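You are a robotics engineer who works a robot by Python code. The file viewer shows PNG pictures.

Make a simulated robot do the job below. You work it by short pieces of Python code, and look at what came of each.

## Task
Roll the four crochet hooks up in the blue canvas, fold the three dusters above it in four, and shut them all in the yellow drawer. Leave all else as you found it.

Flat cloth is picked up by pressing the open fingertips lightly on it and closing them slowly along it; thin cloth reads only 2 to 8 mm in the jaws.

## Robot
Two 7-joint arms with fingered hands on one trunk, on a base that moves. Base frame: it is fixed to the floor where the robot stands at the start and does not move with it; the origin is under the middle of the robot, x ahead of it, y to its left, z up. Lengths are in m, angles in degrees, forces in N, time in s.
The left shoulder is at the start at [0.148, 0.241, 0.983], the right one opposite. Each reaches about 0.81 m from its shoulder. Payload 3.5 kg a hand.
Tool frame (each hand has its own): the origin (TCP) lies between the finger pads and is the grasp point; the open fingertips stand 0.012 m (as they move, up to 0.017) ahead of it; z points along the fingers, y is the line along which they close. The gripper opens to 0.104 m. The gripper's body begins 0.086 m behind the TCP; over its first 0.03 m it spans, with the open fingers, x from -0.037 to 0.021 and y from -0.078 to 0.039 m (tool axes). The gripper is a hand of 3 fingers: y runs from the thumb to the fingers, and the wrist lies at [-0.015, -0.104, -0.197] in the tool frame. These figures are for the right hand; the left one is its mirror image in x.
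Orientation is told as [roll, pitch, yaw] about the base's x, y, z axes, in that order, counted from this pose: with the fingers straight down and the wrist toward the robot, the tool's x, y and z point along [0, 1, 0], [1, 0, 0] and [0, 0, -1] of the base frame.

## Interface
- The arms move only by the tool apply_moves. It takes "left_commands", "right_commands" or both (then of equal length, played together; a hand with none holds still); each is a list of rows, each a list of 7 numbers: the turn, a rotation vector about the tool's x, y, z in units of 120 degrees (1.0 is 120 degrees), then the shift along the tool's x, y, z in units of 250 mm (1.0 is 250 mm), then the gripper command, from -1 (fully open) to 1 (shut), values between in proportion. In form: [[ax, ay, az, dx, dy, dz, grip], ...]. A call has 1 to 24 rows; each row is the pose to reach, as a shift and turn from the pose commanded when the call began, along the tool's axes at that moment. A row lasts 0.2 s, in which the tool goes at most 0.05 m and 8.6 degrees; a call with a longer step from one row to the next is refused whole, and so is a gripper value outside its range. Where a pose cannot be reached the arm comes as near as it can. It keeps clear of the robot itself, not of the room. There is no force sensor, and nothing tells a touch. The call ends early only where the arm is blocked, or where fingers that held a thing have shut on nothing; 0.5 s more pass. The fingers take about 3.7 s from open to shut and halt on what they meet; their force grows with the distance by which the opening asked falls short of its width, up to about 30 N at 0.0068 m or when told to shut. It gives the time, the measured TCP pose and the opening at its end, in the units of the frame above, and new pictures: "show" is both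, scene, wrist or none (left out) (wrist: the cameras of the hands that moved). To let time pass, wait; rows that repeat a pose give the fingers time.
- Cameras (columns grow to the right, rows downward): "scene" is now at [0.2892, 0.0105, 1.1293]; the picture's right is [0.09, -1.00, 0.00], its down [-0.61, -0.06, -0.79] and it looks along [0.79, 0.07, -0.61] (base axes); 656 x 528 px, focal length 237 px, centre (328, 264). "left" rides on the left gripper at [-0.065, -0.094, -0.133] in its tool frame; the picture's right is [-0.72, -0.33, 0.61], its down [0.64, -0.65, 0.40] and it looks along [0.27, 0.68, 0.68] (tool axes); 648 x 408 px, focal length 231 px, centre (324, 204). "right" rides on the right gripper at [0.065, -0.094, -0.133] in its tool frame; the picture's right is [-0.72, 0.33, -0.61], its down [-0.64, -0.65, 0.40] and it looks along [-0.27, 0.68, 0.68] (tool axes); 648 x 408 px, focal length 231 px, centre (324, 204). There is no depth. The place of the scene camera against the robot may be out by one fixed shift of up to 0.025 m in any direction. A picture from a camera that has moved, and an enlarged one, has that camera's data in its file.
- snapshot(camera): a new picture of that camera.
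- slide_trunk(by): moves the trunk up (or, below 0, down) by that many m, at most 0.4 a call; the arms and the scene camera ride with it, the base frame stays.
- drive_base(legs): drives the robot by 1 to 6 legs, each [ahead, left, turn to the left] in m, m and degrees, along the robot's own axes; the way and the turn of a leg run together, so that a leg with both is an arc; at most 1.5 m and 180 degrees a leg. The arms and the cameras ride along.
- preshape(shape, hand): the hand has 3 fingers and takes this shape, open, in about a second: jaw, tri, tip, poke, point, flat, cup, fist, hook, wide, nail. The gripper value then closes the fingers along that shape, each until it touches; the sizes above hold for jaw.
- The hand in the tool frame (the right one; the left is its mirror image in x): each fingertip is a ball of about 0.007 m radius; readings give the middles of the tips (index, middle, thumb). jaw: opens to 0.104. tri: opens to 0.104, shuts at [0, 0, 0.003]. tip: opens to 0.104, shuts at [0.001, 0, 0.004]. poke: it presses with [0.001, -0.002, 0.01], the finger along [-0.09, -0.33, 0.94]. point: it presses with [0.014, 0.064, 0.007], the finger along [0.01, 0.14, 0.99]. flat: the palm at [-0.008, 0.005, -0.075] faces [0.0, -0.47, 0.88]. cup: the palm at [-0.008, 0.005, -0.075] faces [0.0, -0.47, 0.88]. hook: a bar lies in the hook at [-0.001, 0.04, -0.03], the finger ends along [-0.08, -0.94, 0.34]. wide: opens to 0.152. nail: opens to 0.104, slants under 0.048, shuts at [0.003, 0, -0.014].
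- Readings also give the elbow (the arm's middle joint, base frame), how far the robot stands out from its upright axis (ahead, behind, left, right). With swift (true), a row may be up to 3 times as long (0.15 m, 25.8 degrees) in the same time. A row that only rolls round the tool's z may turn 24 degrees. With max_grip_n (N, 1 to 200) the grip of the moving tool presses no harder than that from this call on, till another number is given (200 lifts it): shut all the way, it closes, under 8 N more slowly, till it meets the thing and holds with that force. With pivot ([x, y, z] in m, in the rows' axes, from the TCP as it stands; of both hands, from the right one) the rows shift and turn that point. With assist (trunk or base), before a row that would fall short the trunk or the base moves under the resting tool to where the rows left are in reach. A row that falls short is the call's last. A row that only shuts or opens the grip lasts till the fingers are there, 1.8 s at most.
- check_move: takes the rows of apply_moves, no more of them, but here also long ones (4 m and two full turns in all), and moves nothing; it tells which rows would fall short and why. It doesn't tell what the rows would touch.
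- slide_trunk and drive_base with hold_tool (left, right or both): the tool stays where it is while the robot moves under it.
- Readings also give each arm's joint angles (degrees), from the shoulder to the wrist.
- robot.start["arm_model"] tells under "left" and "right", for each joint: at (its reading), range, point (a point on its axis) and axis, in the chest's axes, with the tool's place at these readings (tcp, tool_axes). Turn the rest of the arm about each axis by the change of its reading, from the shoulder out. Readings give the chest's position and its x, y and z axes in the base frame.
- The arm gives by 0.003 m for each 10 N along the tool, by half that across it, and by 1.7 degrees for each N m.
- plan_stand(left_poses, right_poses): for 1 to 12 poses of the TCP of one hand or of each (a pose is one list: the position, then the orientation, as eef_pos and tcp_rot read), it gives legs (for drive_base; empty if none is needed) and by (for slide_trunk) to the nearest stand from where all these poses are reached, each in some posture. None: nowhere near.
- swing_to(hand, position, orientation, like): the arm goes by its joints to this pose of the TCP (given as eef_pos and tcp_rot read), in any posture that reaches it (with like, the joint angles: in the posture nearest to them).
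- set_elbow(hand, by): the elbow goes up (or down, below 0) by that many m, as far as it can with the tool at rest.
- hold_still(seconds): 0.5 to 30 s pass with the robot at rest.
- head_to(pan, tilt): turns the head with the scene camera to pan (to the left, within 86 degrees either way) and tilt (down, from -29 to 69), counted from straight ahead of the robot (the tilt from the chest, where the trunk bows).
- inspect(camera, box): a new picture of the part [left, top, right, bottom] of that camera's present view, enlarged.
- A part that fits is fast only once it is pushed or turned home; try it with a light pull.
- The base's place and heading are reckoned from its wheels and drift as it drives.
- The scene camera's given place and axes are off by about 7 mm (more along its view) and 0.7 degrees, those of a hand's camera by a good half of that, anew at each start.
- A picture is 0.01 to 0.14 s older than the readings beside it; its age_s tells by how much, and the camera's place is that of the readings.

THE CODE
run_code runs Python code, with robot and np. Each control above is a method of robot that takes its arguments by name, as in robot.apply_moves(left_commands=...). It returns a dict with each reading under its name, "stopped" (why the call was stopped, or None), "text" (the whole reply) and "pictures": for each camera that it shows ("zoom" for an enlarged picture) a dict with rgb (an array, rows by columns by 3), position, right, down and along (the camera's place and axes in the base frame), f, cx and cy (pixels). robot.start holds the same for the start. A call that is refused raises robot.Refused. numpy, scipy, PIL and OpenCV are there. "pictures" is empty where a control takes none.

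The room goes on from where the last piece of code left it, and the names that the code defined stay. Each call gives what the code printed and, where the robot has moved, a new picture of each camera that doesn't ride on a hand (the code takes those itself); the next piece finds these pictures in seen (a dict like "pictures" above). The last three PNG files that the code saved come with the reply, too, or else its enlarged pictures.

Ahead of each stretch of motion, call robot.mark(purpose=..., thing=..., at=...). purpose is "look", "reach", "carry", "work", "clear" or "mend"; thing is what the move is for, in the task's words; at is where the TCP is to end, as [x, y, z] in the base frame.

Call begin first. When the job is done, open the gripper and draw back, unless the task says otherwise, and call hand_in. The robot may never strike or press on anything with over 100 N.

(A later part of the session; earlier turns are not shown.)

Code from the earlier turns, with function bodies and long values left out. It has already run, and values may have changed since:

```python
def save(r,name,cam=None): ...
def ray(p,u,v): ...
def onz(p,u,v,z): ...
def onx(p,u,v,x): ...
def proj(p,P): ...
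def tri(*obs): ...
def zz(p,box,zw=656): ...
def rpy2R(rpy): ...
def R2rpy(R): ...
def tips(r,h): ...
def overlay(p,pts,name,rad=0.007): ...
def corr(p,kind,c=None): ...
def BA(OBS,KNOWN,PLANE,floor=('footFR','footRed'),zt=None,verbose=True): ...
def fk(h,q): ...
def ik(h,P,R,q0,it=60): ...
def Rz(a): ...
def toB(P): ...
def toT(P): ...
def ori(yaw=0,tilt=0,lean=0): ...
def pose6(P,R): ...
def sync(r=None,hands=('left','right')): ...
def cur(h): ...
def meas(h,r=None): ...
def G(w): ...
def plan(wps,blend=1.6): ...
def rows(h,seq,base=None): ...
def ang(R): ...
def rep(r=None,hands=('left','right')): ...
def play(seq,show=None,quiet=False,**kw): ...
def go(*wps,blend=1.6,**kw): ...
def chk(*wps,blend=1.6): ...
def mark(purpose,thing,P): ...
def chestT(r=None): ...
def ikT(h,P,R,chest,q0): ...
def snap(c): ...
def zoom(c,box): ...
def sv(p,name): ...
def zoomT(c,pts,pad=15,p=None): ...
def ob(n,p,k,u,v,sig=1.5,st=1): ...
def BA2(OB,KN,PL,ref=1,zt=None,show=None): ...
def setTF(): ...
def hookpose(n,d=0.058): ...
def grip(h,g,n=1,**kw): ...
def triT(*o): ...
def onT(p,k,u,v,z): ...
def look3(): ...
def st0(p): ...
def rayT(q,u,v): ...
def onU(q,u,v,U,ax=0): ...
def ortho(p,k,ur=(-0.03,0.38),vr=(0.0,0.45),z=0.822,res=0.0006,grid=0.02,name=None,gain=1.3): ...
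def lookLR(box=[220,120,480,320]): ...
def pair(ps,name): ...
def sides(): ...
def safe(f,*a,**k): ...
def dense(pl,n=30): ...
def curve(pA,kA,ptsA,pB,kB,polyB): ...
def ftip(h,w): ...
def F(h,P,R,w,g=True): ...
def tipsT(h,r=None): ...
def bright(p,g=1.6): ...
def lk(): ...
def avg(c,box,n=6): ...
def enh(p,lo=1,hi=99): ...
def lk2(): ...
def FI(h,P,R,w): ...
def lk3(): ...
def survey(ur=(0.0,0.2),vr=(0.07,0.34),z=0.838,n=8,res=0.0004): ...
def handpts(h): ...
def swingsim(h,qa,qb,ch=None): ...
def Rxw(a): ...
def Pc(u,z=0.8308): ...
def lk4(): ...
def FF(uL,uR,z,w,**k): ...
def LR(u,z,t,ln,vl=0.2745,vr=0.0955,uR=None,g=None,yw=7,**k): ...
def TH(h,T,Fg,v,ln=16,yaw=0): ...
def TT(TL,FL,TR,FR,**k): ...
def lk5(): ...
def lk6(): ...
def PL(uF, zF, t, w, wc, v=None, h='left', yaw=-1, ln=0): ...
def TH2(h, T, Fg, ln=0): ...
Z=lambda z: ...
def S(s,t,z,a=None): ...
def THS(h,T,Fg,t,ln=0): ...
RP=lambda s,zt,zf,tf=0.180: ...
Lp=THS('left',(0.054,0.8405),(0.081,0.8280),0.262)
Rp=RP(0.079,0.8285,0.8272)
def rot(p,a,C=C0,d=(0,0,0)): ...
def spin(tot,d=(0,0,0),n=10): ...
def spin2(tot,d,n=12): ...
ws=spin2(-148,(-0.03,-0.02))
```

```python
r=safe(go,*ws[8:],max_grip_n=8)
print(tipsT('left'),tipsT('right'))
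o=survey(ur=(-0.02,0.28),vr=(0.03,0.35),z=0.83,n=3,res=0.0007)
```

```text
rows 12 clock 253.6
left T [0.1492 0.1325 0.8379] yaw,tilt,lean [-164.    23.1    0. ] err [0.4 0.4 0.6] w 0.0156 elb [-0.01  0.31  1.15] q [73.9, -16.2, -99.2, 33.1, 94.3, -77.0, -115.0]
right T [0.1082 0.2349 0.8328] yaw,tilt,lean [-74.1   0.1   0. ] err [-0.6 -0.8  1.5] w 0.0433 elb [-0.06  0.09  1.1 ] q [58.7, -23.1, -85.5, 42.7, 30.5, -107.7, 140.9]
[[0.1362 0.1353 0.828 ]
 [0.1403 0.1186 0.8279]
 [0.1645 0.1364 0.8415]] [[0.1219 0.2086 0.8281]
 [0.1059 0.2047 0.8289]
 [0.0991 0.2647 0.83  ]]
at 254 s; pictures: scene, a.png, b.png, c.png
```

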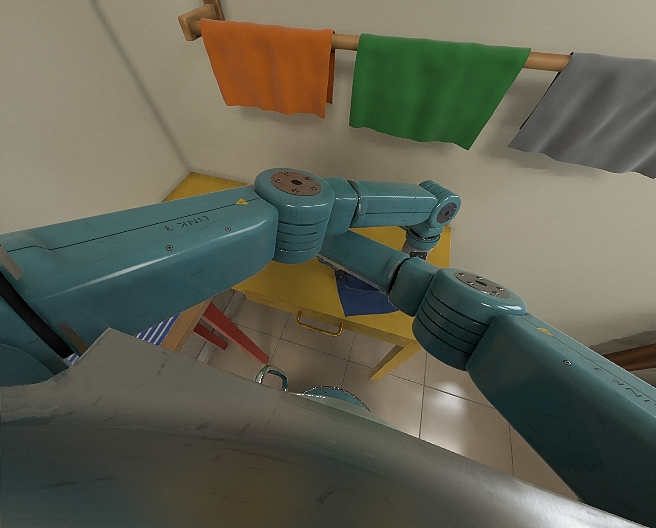

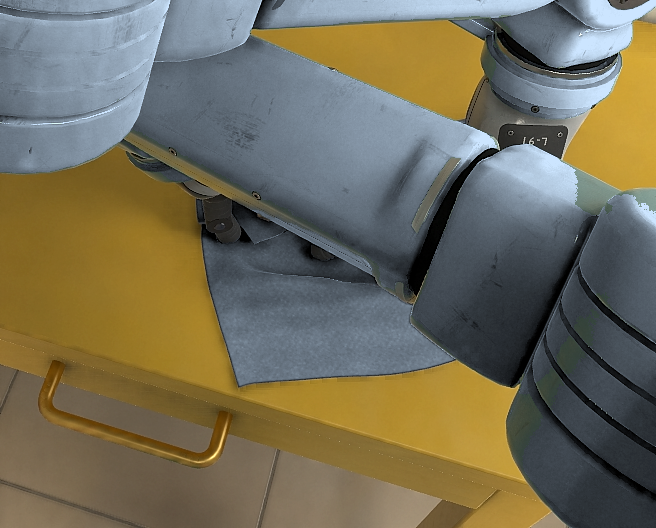

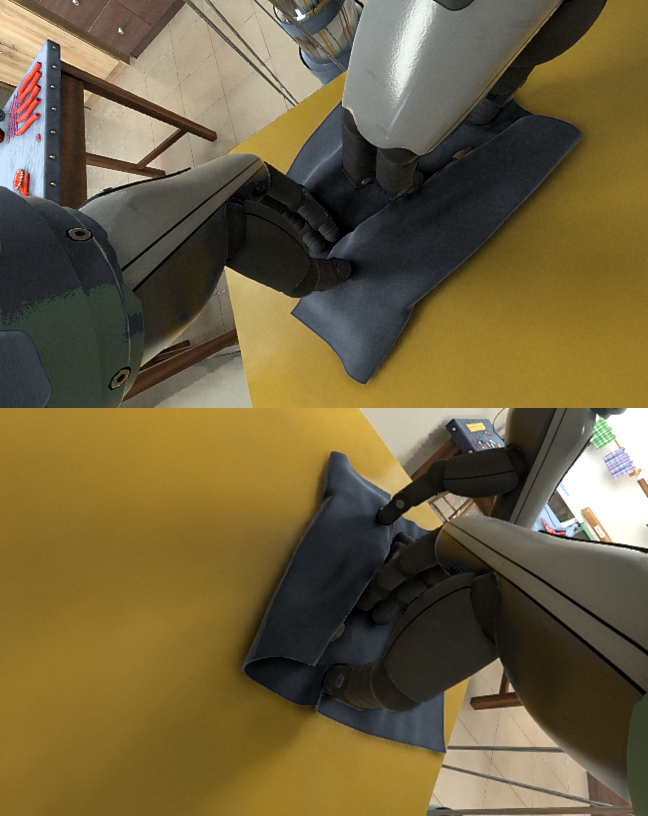

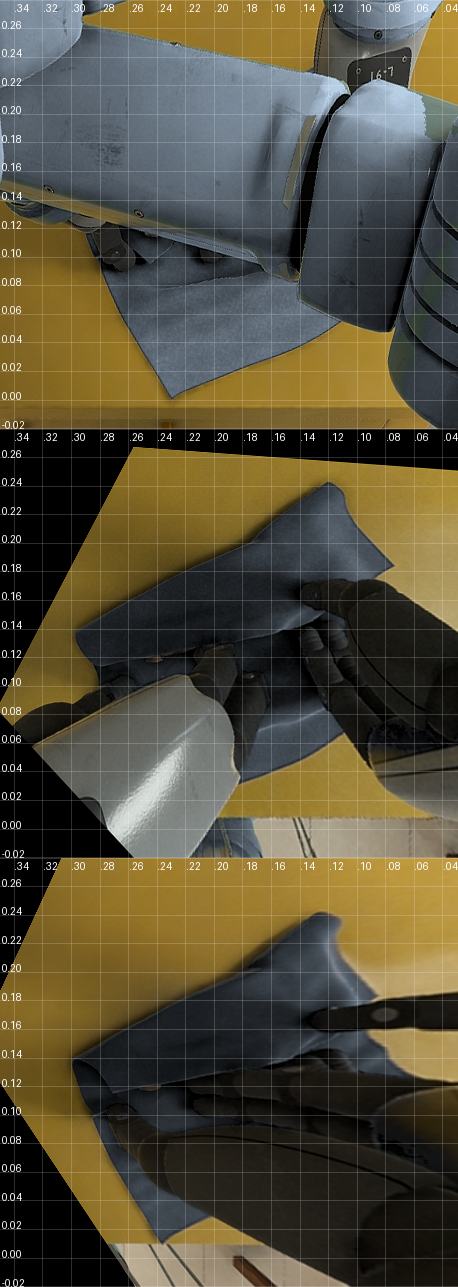

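```python
dE=(-0.03,-0.02,0)
L1=rot(THS('left',(0.054,0.845),(0.104,0.835),0.262),-148,d=dE)
L2=rot(THS('left',(0.056,0.875),(0.110,0.868),0.266),-146,d=dE);R2=rot(RP(0.079,0.866,0.865),-146,d=dE)
La=THS('left',(0.056,0.885),(0.110,0.88),0.27);Ra=RP(0.079,0.88,0.88)
back=[dict(L=rot(La,a,d=np.array(dE)*f),R=rot(Ra,a,d=np.array(dE)*f),w=8) for a,f in((-130,0.7),(-110,0.4),(-90,0.2))]
endp=[dict(L=([0.15,0.27,0.89],ori(-55,0,-5),G(0.06)),R=([0.07,0.15,0.885],ori(5,-5,3),G(0.06)),w=8),
      dict(L=([0.08,0.33,0.89],ori(-7,-25,-5),G(0.08)),R=([0.08,0.09,0.89],ori(15,-25,5),G(0.08)),w=8)]
w6=[dict(L=L1,R=rot(RP(0.079,0.834,0.833),-148,d=dE),v=0.006),dict(L=L2,R=R2,v=0.02),*back,*endp]
chk(*w6)
```

```text
28 rows: left hand would fall short: row 3, 4, 5, 6, 7, 8, 9 (row 3: the arm is stretched; short by 0.003 m and 3.0 degrees; the last pose is in reach with the trunk moved by 0.05 m; with assist the robot looks for a place from which the rows are in reach)
left fingertips at the last pose, as now bent (base frame): [[0.721, 0.095, 0.893], [0.724, 0.112, 0.892], [0.694, 0.106, 0.881]]
right fingertips at the last pose, as now bent (base frame): [[0.713, -0.125, 0.899], [0.716, -0.142, 0.898], [0.661, -0.138, 0.875]]
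at 254 s; pictures: scene
```

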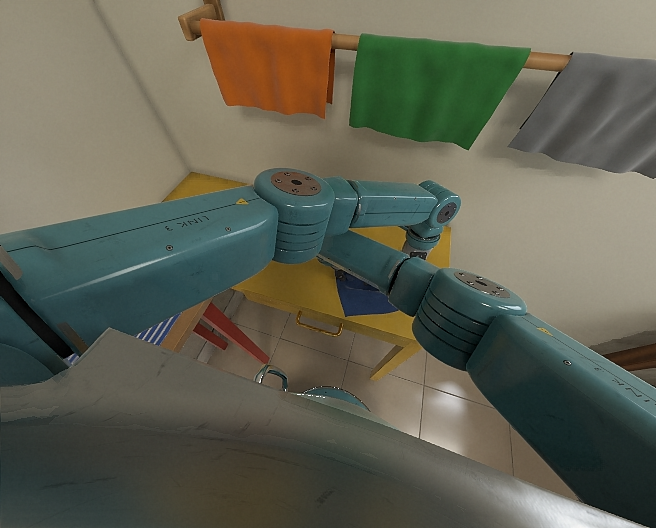

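```python
L1=rot(THS('left',(0.058,0.855),(0.102,0.835),0.262),-148,d=dE)
L2=rot(THS('left',(0.062,0.888),(0.106,0.867),0.266),-146,d=dE)
La=THS('left',(0.062,0.900),(0.106,0.879),0.268)
back=[dict(L=rot(La,a,d=np.array(dE)*f),R=rot(Ra,a,d=np.array(dE)*f),w=8) for a,f in((-130,0.7),(-110,0.4),(-90,0.2))]
w6=[dict(L=L1,R=rot(RP(0.079,0.834,0.833),-148,d=dE),v=0.006),dict(L=L2,R=R2,v=0.02),*back,*endp]
def okk(*w):
    seq=plan(w);n=len(next(iter(seq.values())));idx=np.unique(np.linspace(0,n-1,min(n,24)).round().astype(int))
    t=robot.check_move(**{h+'_commands':rows(h,[sq[i] for i in idx]) for h,sq in seq.items()})['text']
    good='every row is in reach' in t
    if not good:print(n,t)
    return good
if okk(*w6):
    mark('clear','blue canvas',[0.08,0.33,0.89])
    r=safe(go,*w6)
    o=survey(ur=(-0.02,0.28),vr=(0.03,0.35),z=0.83,n=4,res=0.0007)
```

```text
rows 28 clock 260.5
left T [0.0802 0.3297 0.8902] yaw,tilt,lean [ -7.  -24.9  -4.8] err [ 0.2 -0.3  0.2] w 0.0806 elb [-0.19  0.64  1.06] q [23.8, 49.3, -69.1, 129.8, -26.2, -65.6, 83.9]
right T [0.0793 0.0898 0.8896] yaw,tilt,lean [ 14.8 -24.8   4.9] err [-0.7 -0.2 -0.4] w 0.0806 elb [-0.04 -0.22  1.16] q [74.9, 38.4, -125.7, 127.3, -20.7, -76.3, 116.0]
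at 260 s; pictures: scene, a.png, b.png, c.png
```

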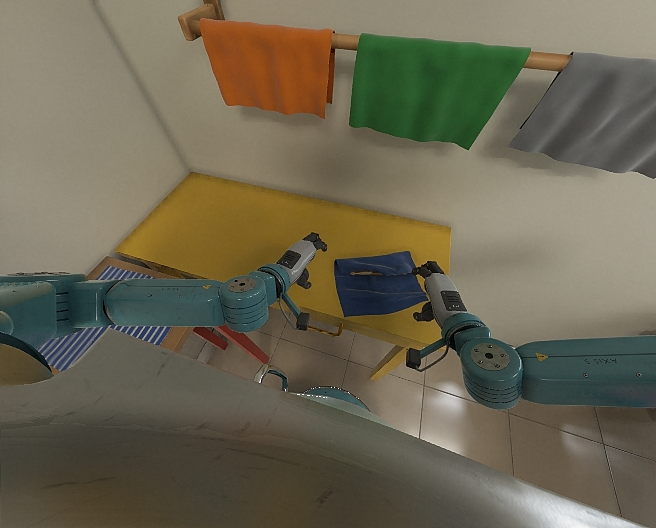

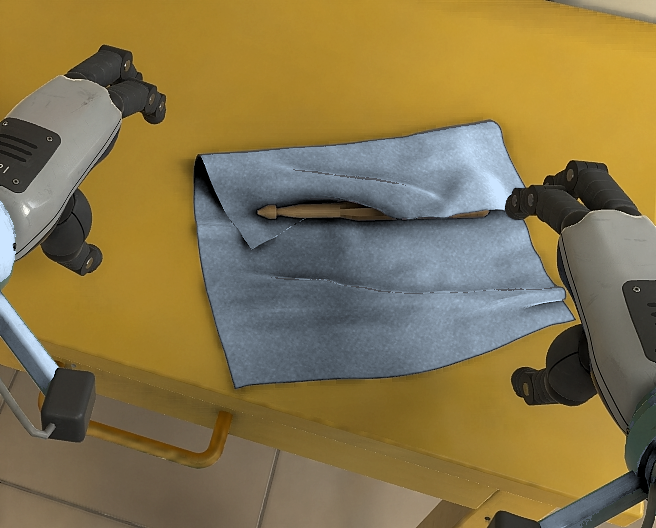

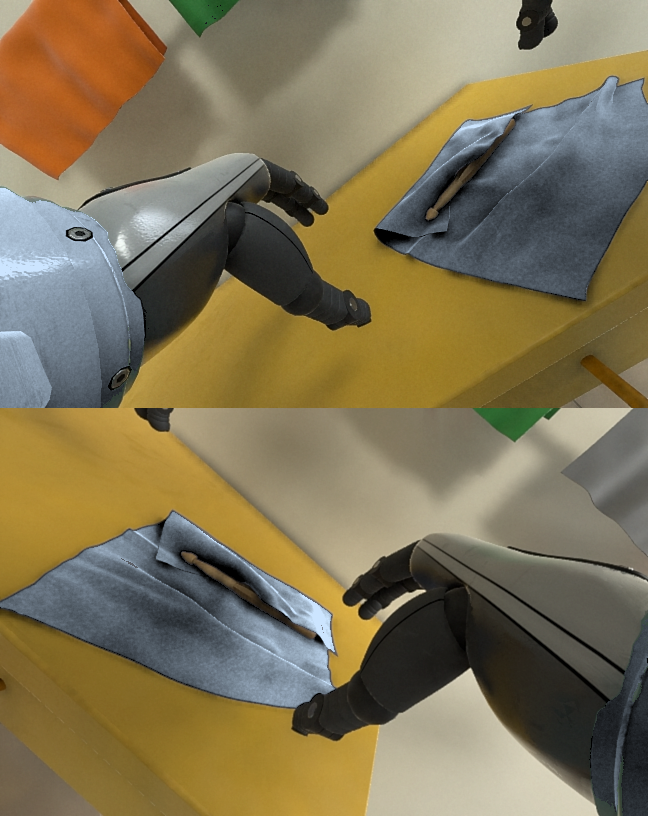

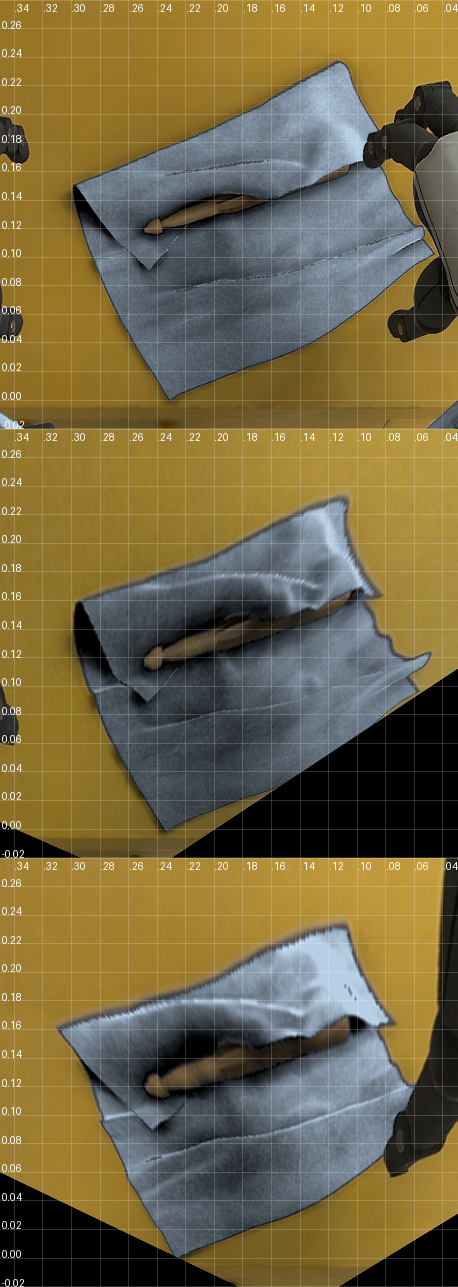

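```python
ps=avg('scene',[330,262,430,342],8);pr=avg('right',[0,90,380,330],8);pl=avg('left',[400,60,648,216+100],6)
ortho(enh(ps),'scene',ur=(-0.02,0.16),vr=(0.02,0.28),z=0.8225,res=0.0003,grid=0.01,name='a',gain=0.9)
ortho(enh(pr),'right',ur=(-0.02,0.16),vr=(0.02,0.28),z=0.8225,res=0.0003,grid=0.01,name='b',gain=0.9)
sv(enh(pl),'c')
```

```text
at 260 s; pictures: a.png, b.png, c.png
```

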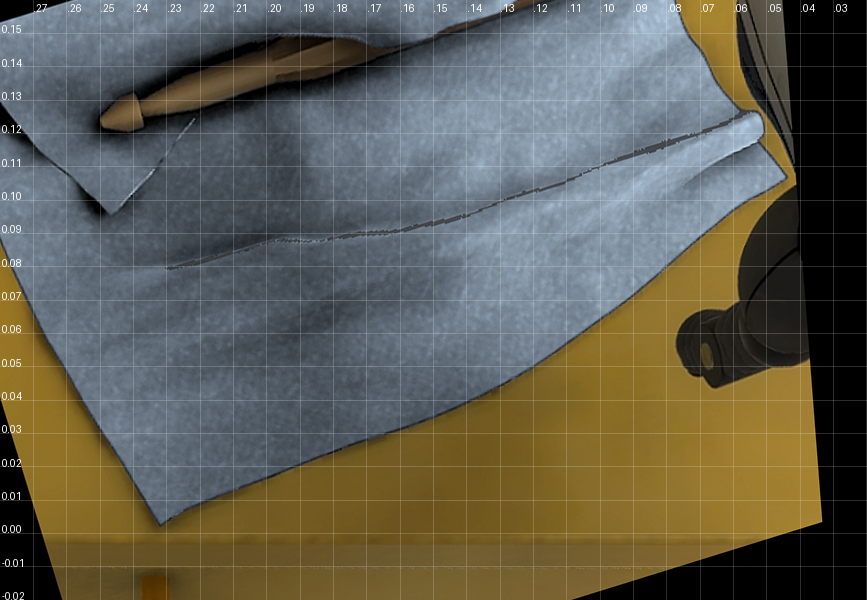

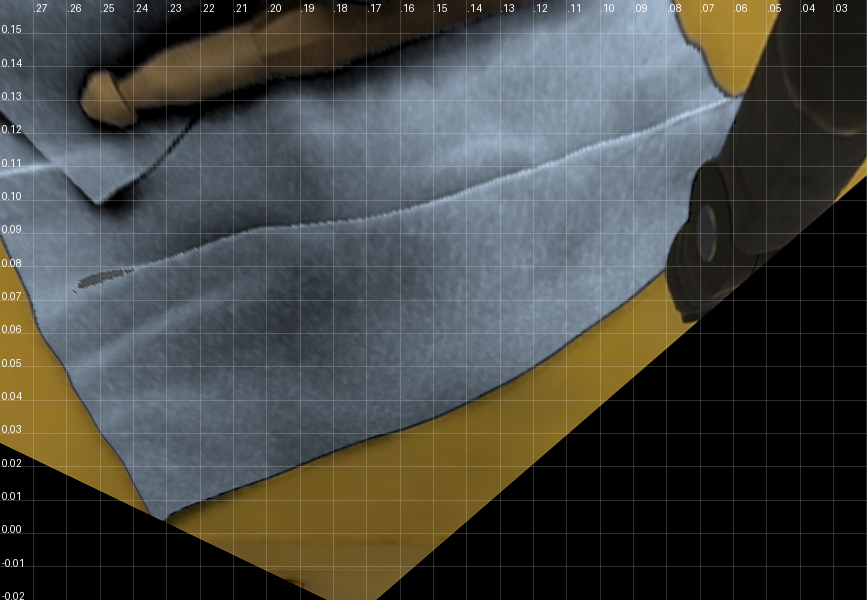

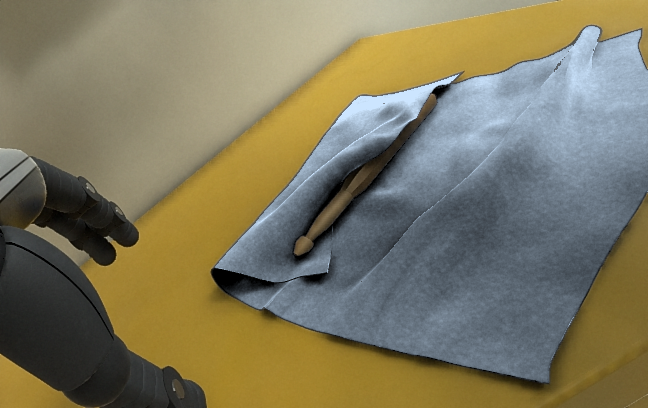

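```python
W0=0.058
def FF(h,u,v,z,yaw,t,w=W0):return F(h,[u,v,z],ori(yaw,t),w)
ZP=0.8270
w7=[dict(L=FF('left',0.035,0.232,0.86,0,-28),R=FF('right',0.101,0.080,0.862,26,0),v=0.03),
    dict(L=FF('left',0.030,0.222,0.836,0,-30),R=FF('right',0.101,0.080,0.838,28,3),v=0.015),
    dict(L=FF('left',0.030,0.222,ZP,0,-30),R=FF('right',0.101,0.080,ZP,28,3),v=0.006)]
w8=[dict(L=FF('left',0.026,0.236,ZP,-3,-33),R=FF('right',0.066,0.079,ZP,20,2),v=0.008),
    dict(L=FF('left',0.020,0.247,ZP,-5,-36),R=FF('right',0.042,0.086,ZP,13,-10),v=0.008),
    dict(L=FF('left',0.012,0.256,ZP,-7,-40),R=FF('right',0.012,0.093,ZP,7,-40),v=0.008)]
if okk(*w7,*w8):
    mark('reach','blue canvas',FF('right',0.101,0.080,ZP,28,3)[0])
    r=safe(go,*w7)
    mark('work','blue canvas',w8[-1]['R'][0])
    r=safe(go,*w8)
    print(tipsT('left'),tipsT('right'))
    o=survey(ur=(-0.04,0.22),vr=(0.03,0.33),z=0.823,n=4,res=0.0006)
```

```text
23 left hand would fall short: row 5, 6, 7, 8 (row 5: the arm would meet the robot's body; short by 0.007 m and 0.0 degrees; another posture of the arm reaches the last pose; with assist the robot looks for a place from which the rows are in reach)
left fingertips at the last pose, as now bent (base frame): [[0.639, 0.025, 0.834], [0.643, 0.043, 0.834], [0.569, 0.048, 0.774]]
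right fingertips at the last pose, as now bent (base frame): [[0.627, -0.117, 0.834], [0.628, -0.134, 0.834], [0.554, -0.126, 0.774]]
at 260 s; pictures: scene
```

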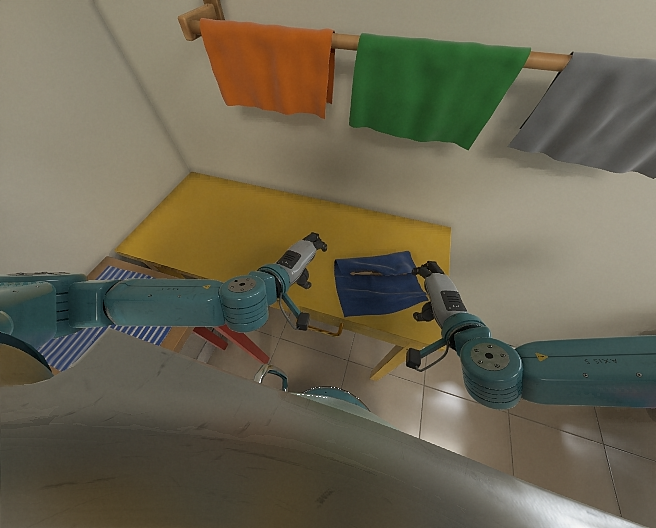

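```python
w7=[dict(L=FF('left',0.040,0.236,0.86,-7,-18),R=FF('right',0.101,0.080,0.862,26,0),v=0.03),
    dict(L=FF('left',0.031,0.222,0.836,-7,-18),R=FF('right',0.101,0.080,0.838,28,3),v=0.015),
    dict(L=FF('left',0.031,0.222,ZP,-7,-18),R=FF('right',0.101,0.080,ZP,28,3),v=0.006)]
w8=[dict(L=FF('left',0.026,0.238,ZP,-9,-22),R=FF('right',0.066,0.081,ZP,20,2),v=0.008),
    dict(L=FF('left',0.020,0.253,ZP,-9,-28),R=FF('right',0.042,0.092,ZP,13,-10),v=0.008),
    dict(L=FF('left',0.012,0.265,ZP,-9,-38),R=FF('right',0.012,0.102,ZP,9,-38),v=0.008)]
if okk(*w7,*w8):
    mark('reach','blue canvas',FF('right',0.101,0.080,ZP,28,3)[0])
    r=safe(go,*w7)
    mark('work','blue canvas',w8[-1]['R'][0])
    r=safe(go,*w8)
    print(tipsT('left'),tipsT('right'))
    o=survey(ur=(-0.04,0.22),vr=(0.03,0.33),z=0.823,n=4,res=0.0006)
```

```text
23 left hand would fall short: row 6 (row 6: the arm would meet the robot's body; short by 0.004 m and 0.0 degrees; another posture of the arm reaches the last pose; with assist the robot looks for a place from which the rows are in reach)
left fingertips at the last pose, as now bent (base frame): [[0.639, 0.034, 0.833], [0.644, 0.051, 0.834], [0.569, 0.06, 0.776]]
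right fingertips at the last pose, as now bent (base frame): [[0.628, -0.108, 0.834], [0.629, -0.125, 0.834], [0.553, -0.119, 0.776]]
at 260 s; pictures: scene
```

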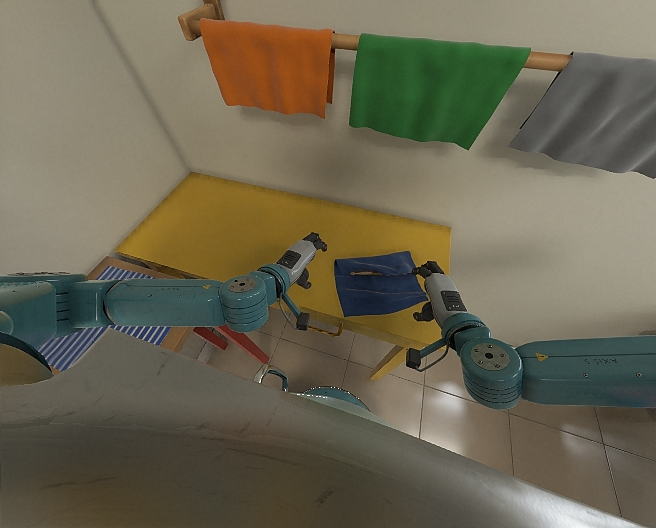

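```python
for yl,tl in((-14,-18),(-14,-12),(-20,-15)):
    w7=[dict(L=FF('left',0.045,0.240,0.862,yl,tl),R=FF('right',0.101,0.080,0.862,26,0),v=0.025),
    dict(L=FF('left',0.032,0.222,0.836,yl,tl),R=FF('right',0.101,0.080,0.838,28,3),v=0.015),
    dict(L=FF('left',0.032,0.222,ZP,yl,tl),R=FF('right',0.101,0.080,ZP,28,3),v=0.006)]
    w8[0]['L']=FF('left',0.026,0.238,ZP,-12,-20)
    if okk(*w7,*w8):print('ok',yl,tl);break
```

```text
ok -14 -18
at 260 s; pictures: scene
```

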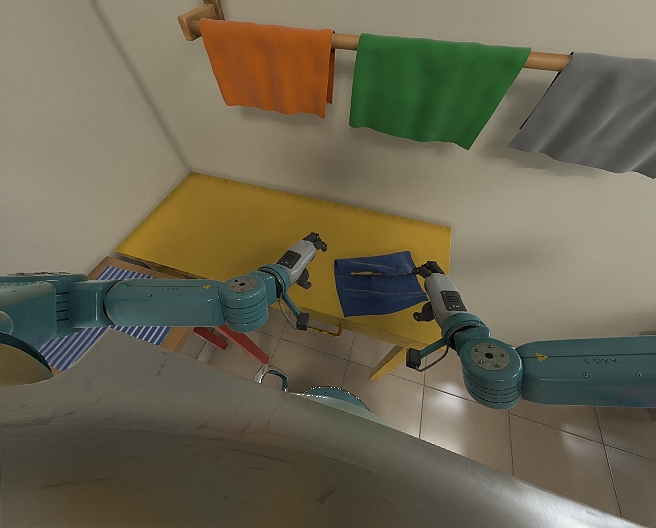

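```python
mark('reach','blue canvas',FF('right',0.101,0.080,ZP,28,3)[0])
r=safe(go,*w7)
mark('work','blue canvas',w8[-1]['R'][0])
r=safe(go,*w8)
print(tipsT('left'),tipsT('right'))
o=survey(ur=(-0.04,0.22),vr=(0.03,0.33),z=0.823,n=4,res=0.0006)
```

```text
rows 11 clock 263.2
left T [-0.003   0.2281  0.8206] yaw,tilt,lean [-13.8 -18.3   0. ] err [-0.  -0.1  0.9] w 0.0578 elb [-0.2   0.56  0.99] q [18.9, 30.8, -80.9, 120.2, -34.7, -73.6, 76.2]
right T [0.0682 0.066  0.8341] yaw,tilt,lean [27.7  2.7  0. ] err [-0.1  0.6  1.2] w 0.0581 elb [-0.03 -0.22  1.19] q [83.6, 38.0, -125.1, 117.3, 17.7, -49.8, 87.9]
rows 15 clock 266.6
left T [-0.0189  0.2667  0.8081] yaw,tilt,lean [ -9.  -37.9   0.1] err [-0.  -0.7  0.1] w 0.0585 elb [-0.25  0.57  1.  ] q [9.7, 34.7, -85.4, 110.0, -70.8, -72.7, 100.4]
right T [-0.0192  0.0998  0.8087] yaw,tilt,lean [  9.1 -37.9   0.3] err [-0.4  0.2  0.7] w 0.0578 elb [-0.13 -0.19  1.02] q [38.6, 30.3, -120.6, 110.6, -55.5, -95.4, 113.2]
[[ 0.0109  0.2561  0.8277]
 [ 0.0144  0.2724  0.8279]
 [-0.0458  0.2711  0.7828]] [[ 0.0102  0.1108  0.8291]
 [ 0.0128  0.0929  0.8272]
 [-0.0467  0.0958  0.7834]]
at 267 s; pictures: scene, a.png, b.png, c.png
```

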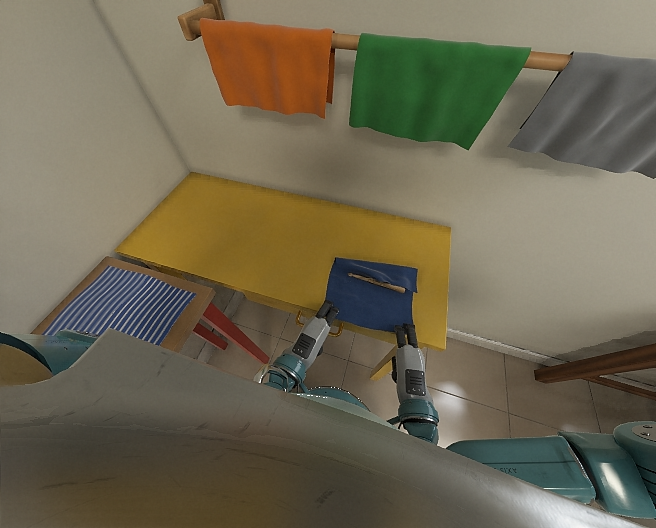

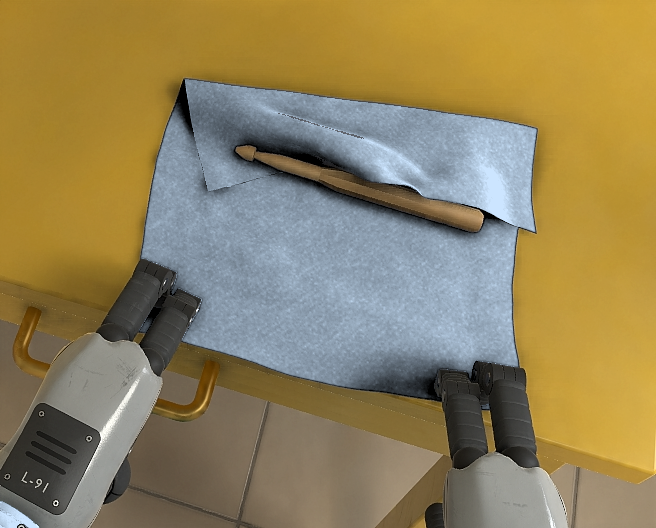

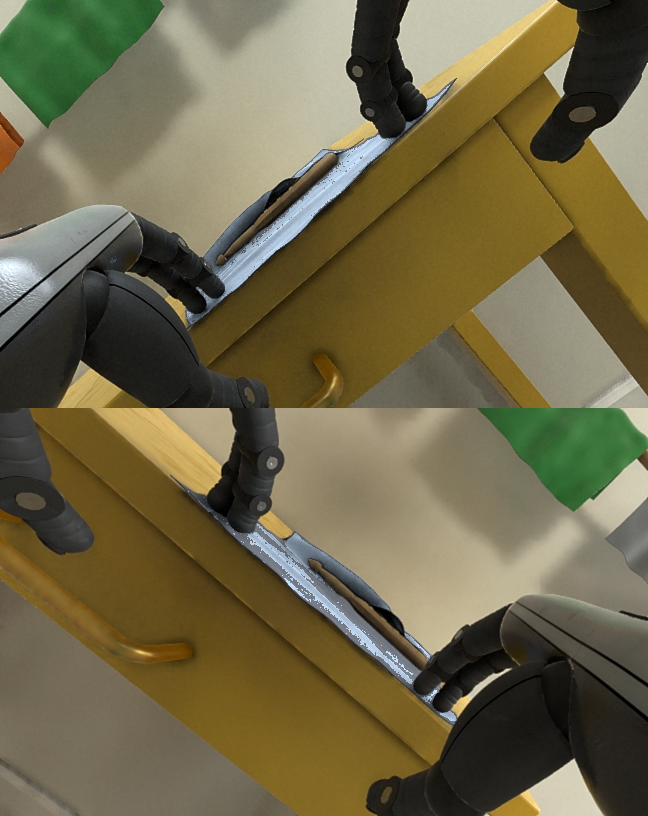

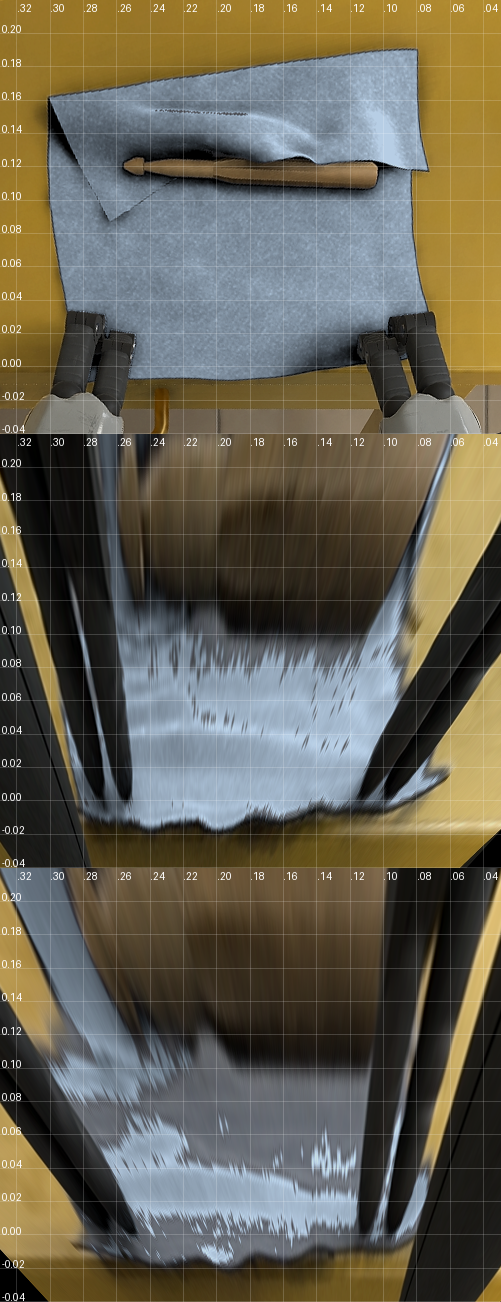

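```python
VR1=0.148
w9=[dict(R=FF('right',0.013,0.102,0.842,9,-30),v=0.01),dict(R=FF('right',0.03,0.108,0.868,7,-6,0.065),v=0.02),
    dict(R=TH('right',(0.088,0.858),(0.181,0.860),VR1,ln=0,yaw=2),v=0.03),
    dict(R=TH('right',(0.090,0.8305),(0.1815,0.8288),VR1,ln=0,yaw=2),v=0.01)]
w10=[dict(R=TH('right',(0.112,0.8305),(0.1815,0.8288),VR1,ln=0,yaw=2),v=0.003,gv=0.06)]
if okk(*w9,*w10):
    mark('mend','crochet hook',w10[0]['R'][0])
    r=safe(go,*w9,*w10,max_grip_n=4)
    print(tipsT('left'),tipsT('right'))
    o=survey(ur=(-0.04,0.22),vr=(0.03,0.33),z=0.83,n=4,res=0.0006)
```

```text
rows 22 clock 271.7
right T [0.1473 0.1488 0.8332] yaw,tilt,lean [2.1 0.7 0. ] err [ 0.3 -0.4  0.1] w 0.0551 elb [-0.04 -0.13  1.08] q [58.9, 20.1, -89.1, 95.7, 18.6, -75.2, 82.7]
[[ 0.0114  0.2554  0.8283]
 [ 0.0146  0.2724  0.8279]
 [-0.0456  0.271   0.7828]] [[0.1801 0.1559 0.8294]
 [0.1812 0.1391 0.8288]
 [0.1111 0.1478 0.83  ]]
at 272 s; pictures: scene, a.png, b.png, c.png
```

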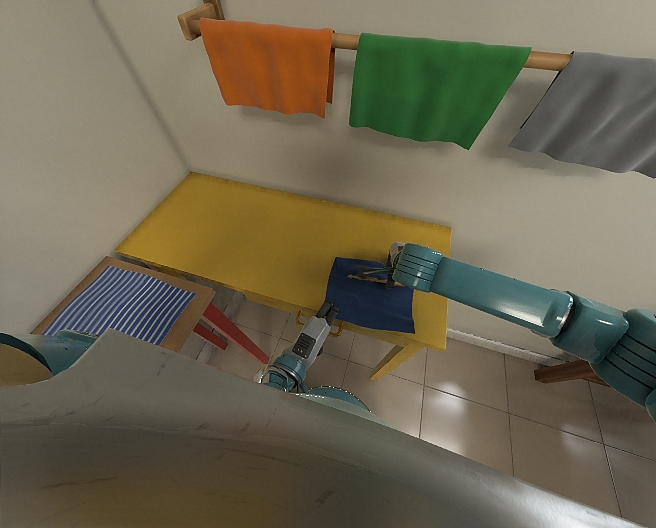

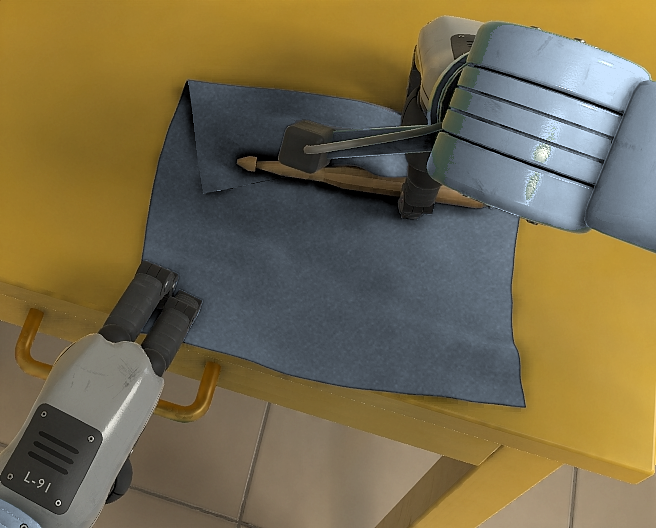

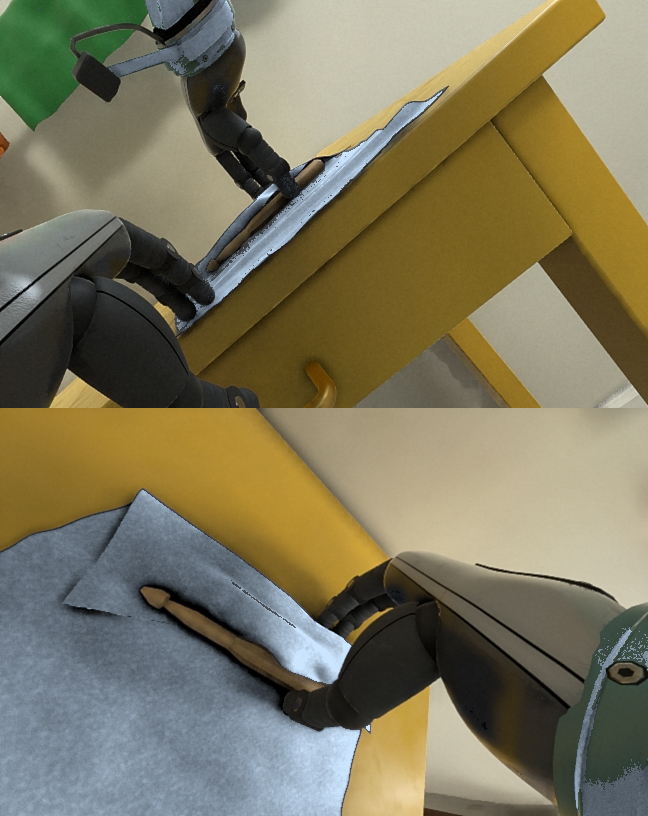

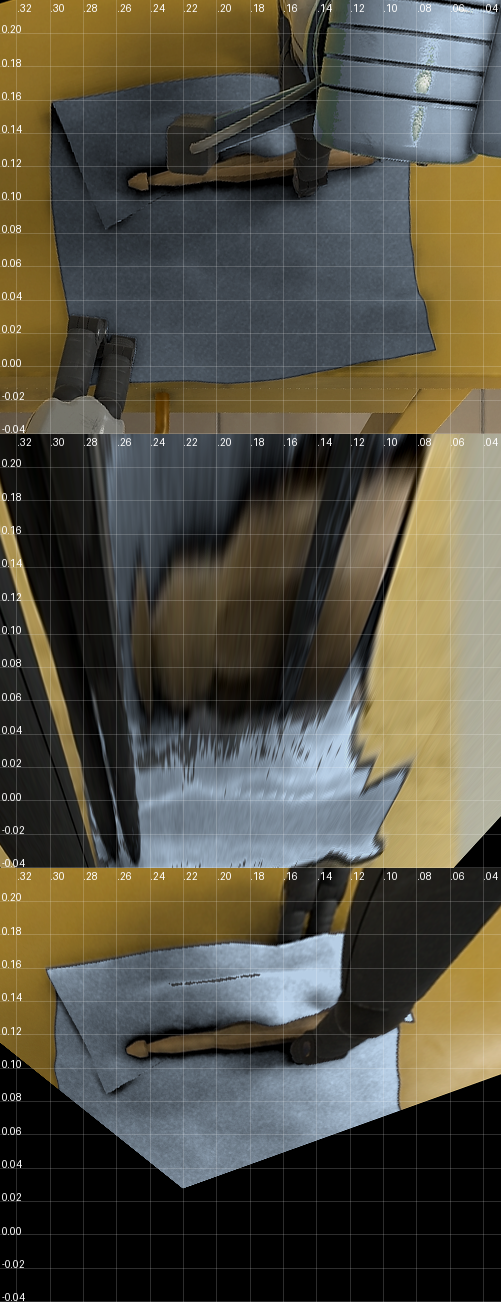

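```python
pr=avg('right',[50,60,370,330],8);sv(enh(pr),'a');pr2=avg('right',[190,170,380,320],8);sv(enh(pr2),'b')
pl=avg('left',[185,135,350,285],8);sv(bright(pl),'c')
for p,k in((pl,'left'),(pr,'right')):print(k,toT(corr(p,k)['position']))
```

```text
left [-0.1892  0.2255  0.8587]
right [0.0548 0.2086 0.9641]
at 272 s; pictures: a.png, b.png, c.png
```

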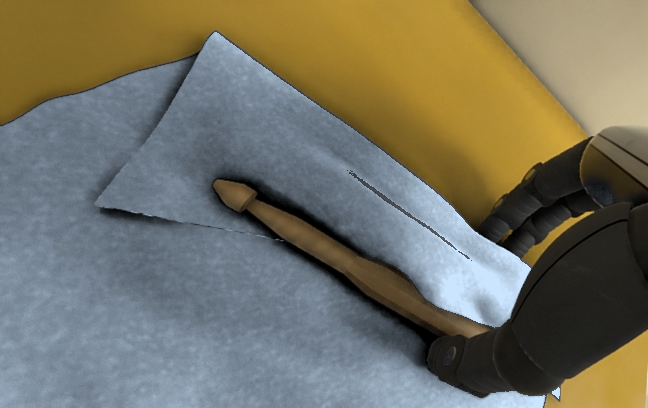

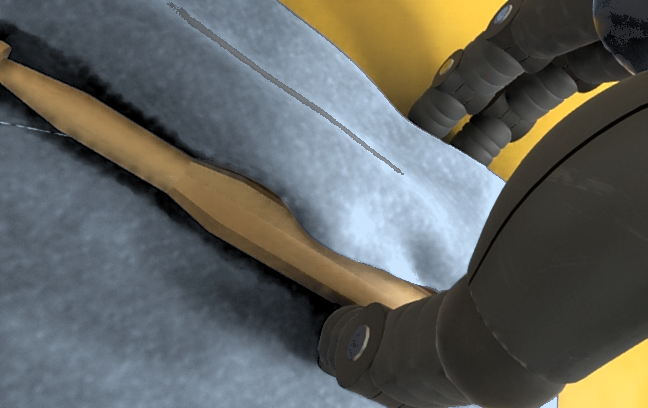

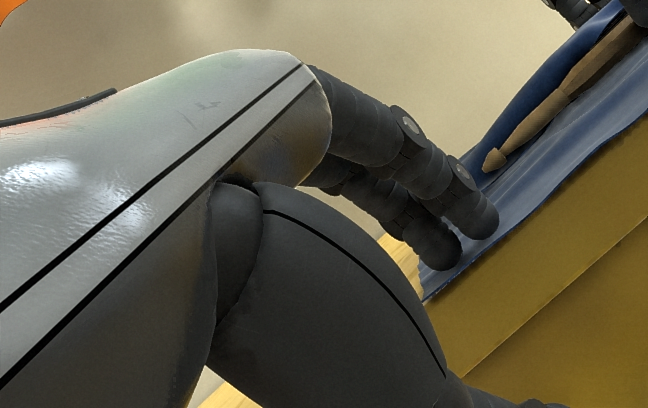

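```python
VR2=0.166
w11=[dict(R=TH('right',(0.106,0.8315),(0.186,0.842),VR1+0.004,ln=0,yaw=2),v=0.006,gv=0.08),
     dict(R=TH('right',(0.105,0.8312),(0.172,0.858),VR2,ln=0,yaw=3),v=0.01,w=5),
     dict(R=TH('right',(0.107,0.8305),(0.156,0.853),VR2,ln=0,yaw=3),v=0.01,w=5,gv=0.09),
     dict(R=TH('right',(0.108,0.8302),(0.152,0.8412),VR2,ln=0,yaw=3),v=0.004,w=4,gv=0.06),
     dict(R=TH('right',(0.109,0.8302),(0.135,0.8410),VR2,ln=0,yaw=3),v=0.003,w=3,gv=0.05)]
if okk(*w11):
    mark('work','blue canvas',w11[-1]['R'][0])
    r=safe(go,*w11,max_grip_n=8)
    print(tipsT('left'),tipsT('right'))
    o=survey(ur=(-0.04,0.22),vr=(0.03,0.33),z=0.83,n=4,res=0.0006)
```

```text
rows 21 clock 276.7
right T [0.1213 0.1663 0.8392] yaw,tilt,lean [  3.  -24.2   0. ] err [ 0.5 -0.3  0.3] w 0.0167 elb [-0.07 -0.13  1.05] q [50.8, 19.3, -99.3, 102.7, -18.8, -83.5, 98.9]
[[ 0.0113  0.2555  0.8283]
 [ 0.0145  0.2725  0.8279]
 [-0.0457  0.2711  0.7828]] [[0.132  0.173  0.8412]
 [0.1357 0.1556 0.842 ]
 [0.1129 0.1671 0.8343]]
at 277 s; pictures: scene, a.png, b.png, c.png
```

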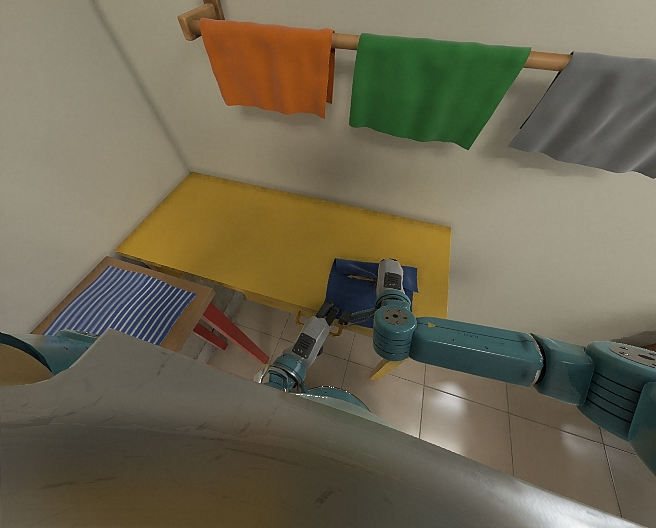

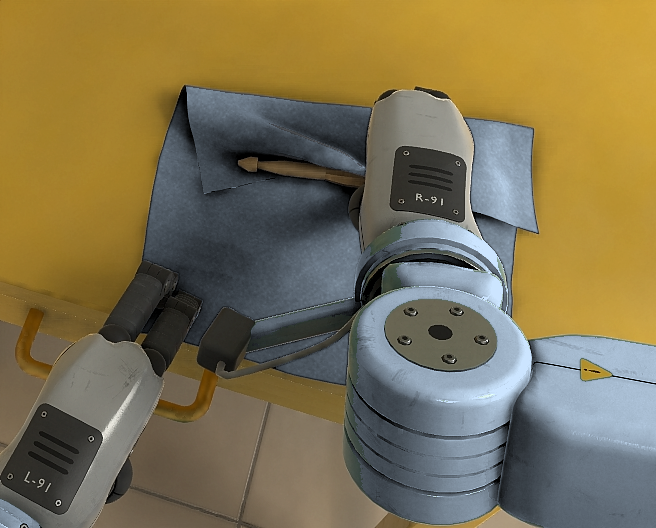

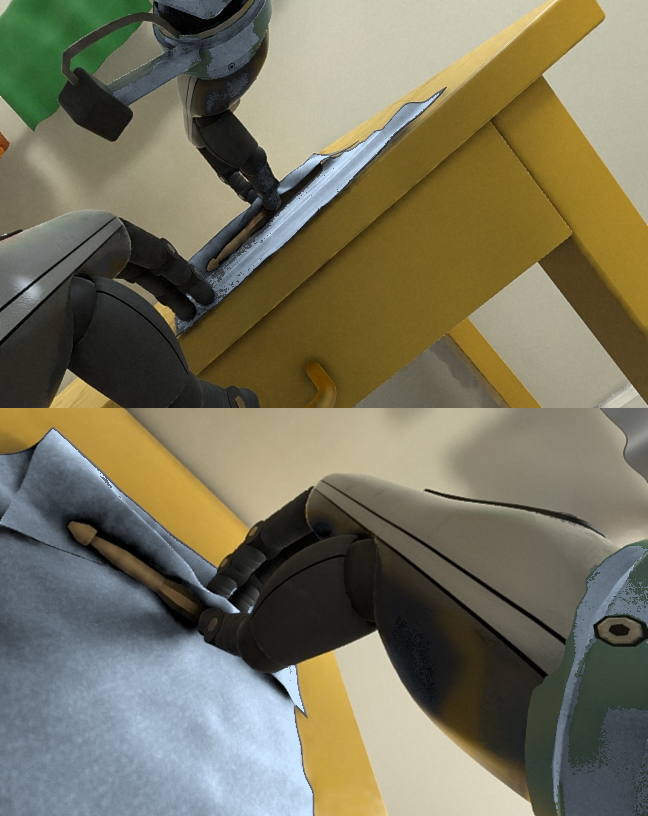

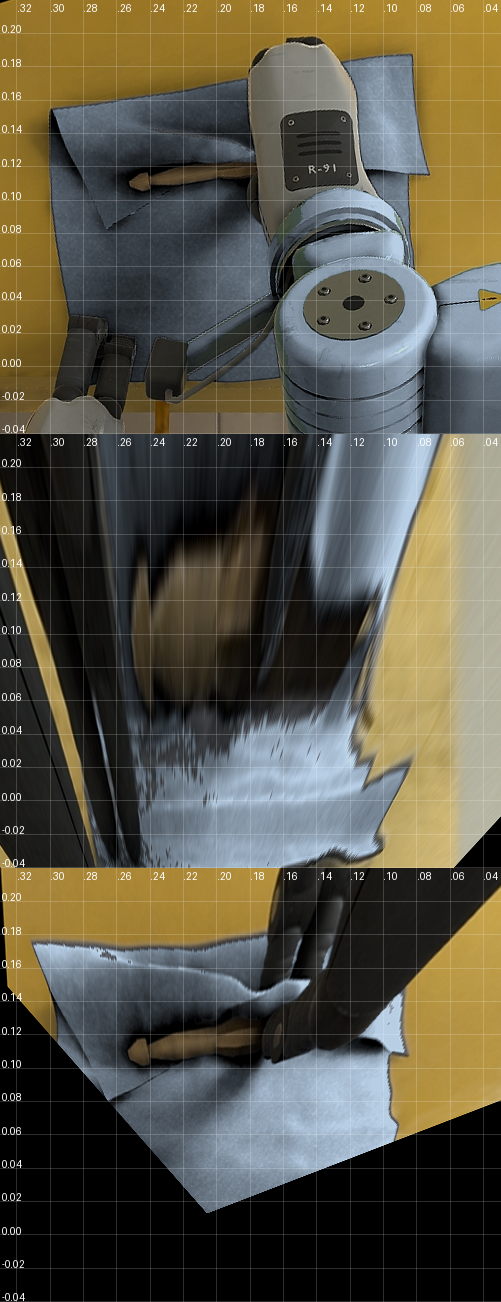

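```python
w12=[dict(R=TH('right',(0.096,0.834),(0.137,0.852),VR2,ln=0,yaw=3),v=0.006,gv=0.09),
     dict(R=TH('right',(0.070,0.858),(0.125,0.872),0.15,ln=0,yaw=5),v=0.02,gv=0.11),
     dict(R=FF('right',0.036,0.096,0.855,9,-18),v=0.025),
     dict(R=FF('right',0.029,0.092,0.838,9,-30),v=0.012),dict(R=FF('right',0.029,0.092,ZP,9,-32),v=0.005)]
w13=[dict(L=FF('left',0.002,0.266,ZP,-9,-40),R=FF('right',0.002,0.091,ZP,9,-40),v=0.005,w=3)]
if okk(*w12,*w13):
    mark('reach','blue canvas',w12[-1]['R'][0])
    r=safe(go,*w12)
    mark('work','blue canvas',w13[-1]['R'][0])
    r=safe(go,*w13)
    print(tipsT('left'),tipsT('right'))
    o=survey(ur=(-0.04,0.22),vr=(0.03,0.33),z=0.823,n=4,res=0.0006)
```

```text
rows 17 clock 281.2
right T [-0.004   0.0892  0.8116] yaw,tilt,lean [  8.8 -32.   -0. ] err [-0.3 -0.1  0.3] w 0.057 elb [-0.14 -0.21  1.03] q [38.9, 35.1, -114.2, 115.5, -49.2, -88.6, 108.6]
rows 7 clock 283.1
left T [-0.0283  0.2679  0.8071] yaw,tilt,lean [ -9.  -39.9  -0.2] err [-0.2 -0.4  0.2] w 0.0574 elb [-0.25  0.57  1.  ] q [8.4, 34.5, -86.2, 108.5, -74.9, -73.8, 103.0]
right T [-0.028   0.0889  0.8069] yaw,tilt,lean [  8.9 -39.9   0.2] err [ 0.1  0.1 -0. ] w 0.0574 elb [-0.16 -0.2   1.02] q [34.3, 32.7, -118.2, 109.4, -61.3, -94.2, 113.3]
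[[ 0.0002  0.2576  0.8269]
 [ 0.0043  0.2738  0.828 ]
 [-0.0543  0.272   0.7809]] [[ 0.0017  0.0987  0.8273]
 [ 0.0041  0.0829  0.8274]
 [-0.0543  0.0852  0.7806]]
at 283 s; pictures: scene, a.png, b.png, c.png
```

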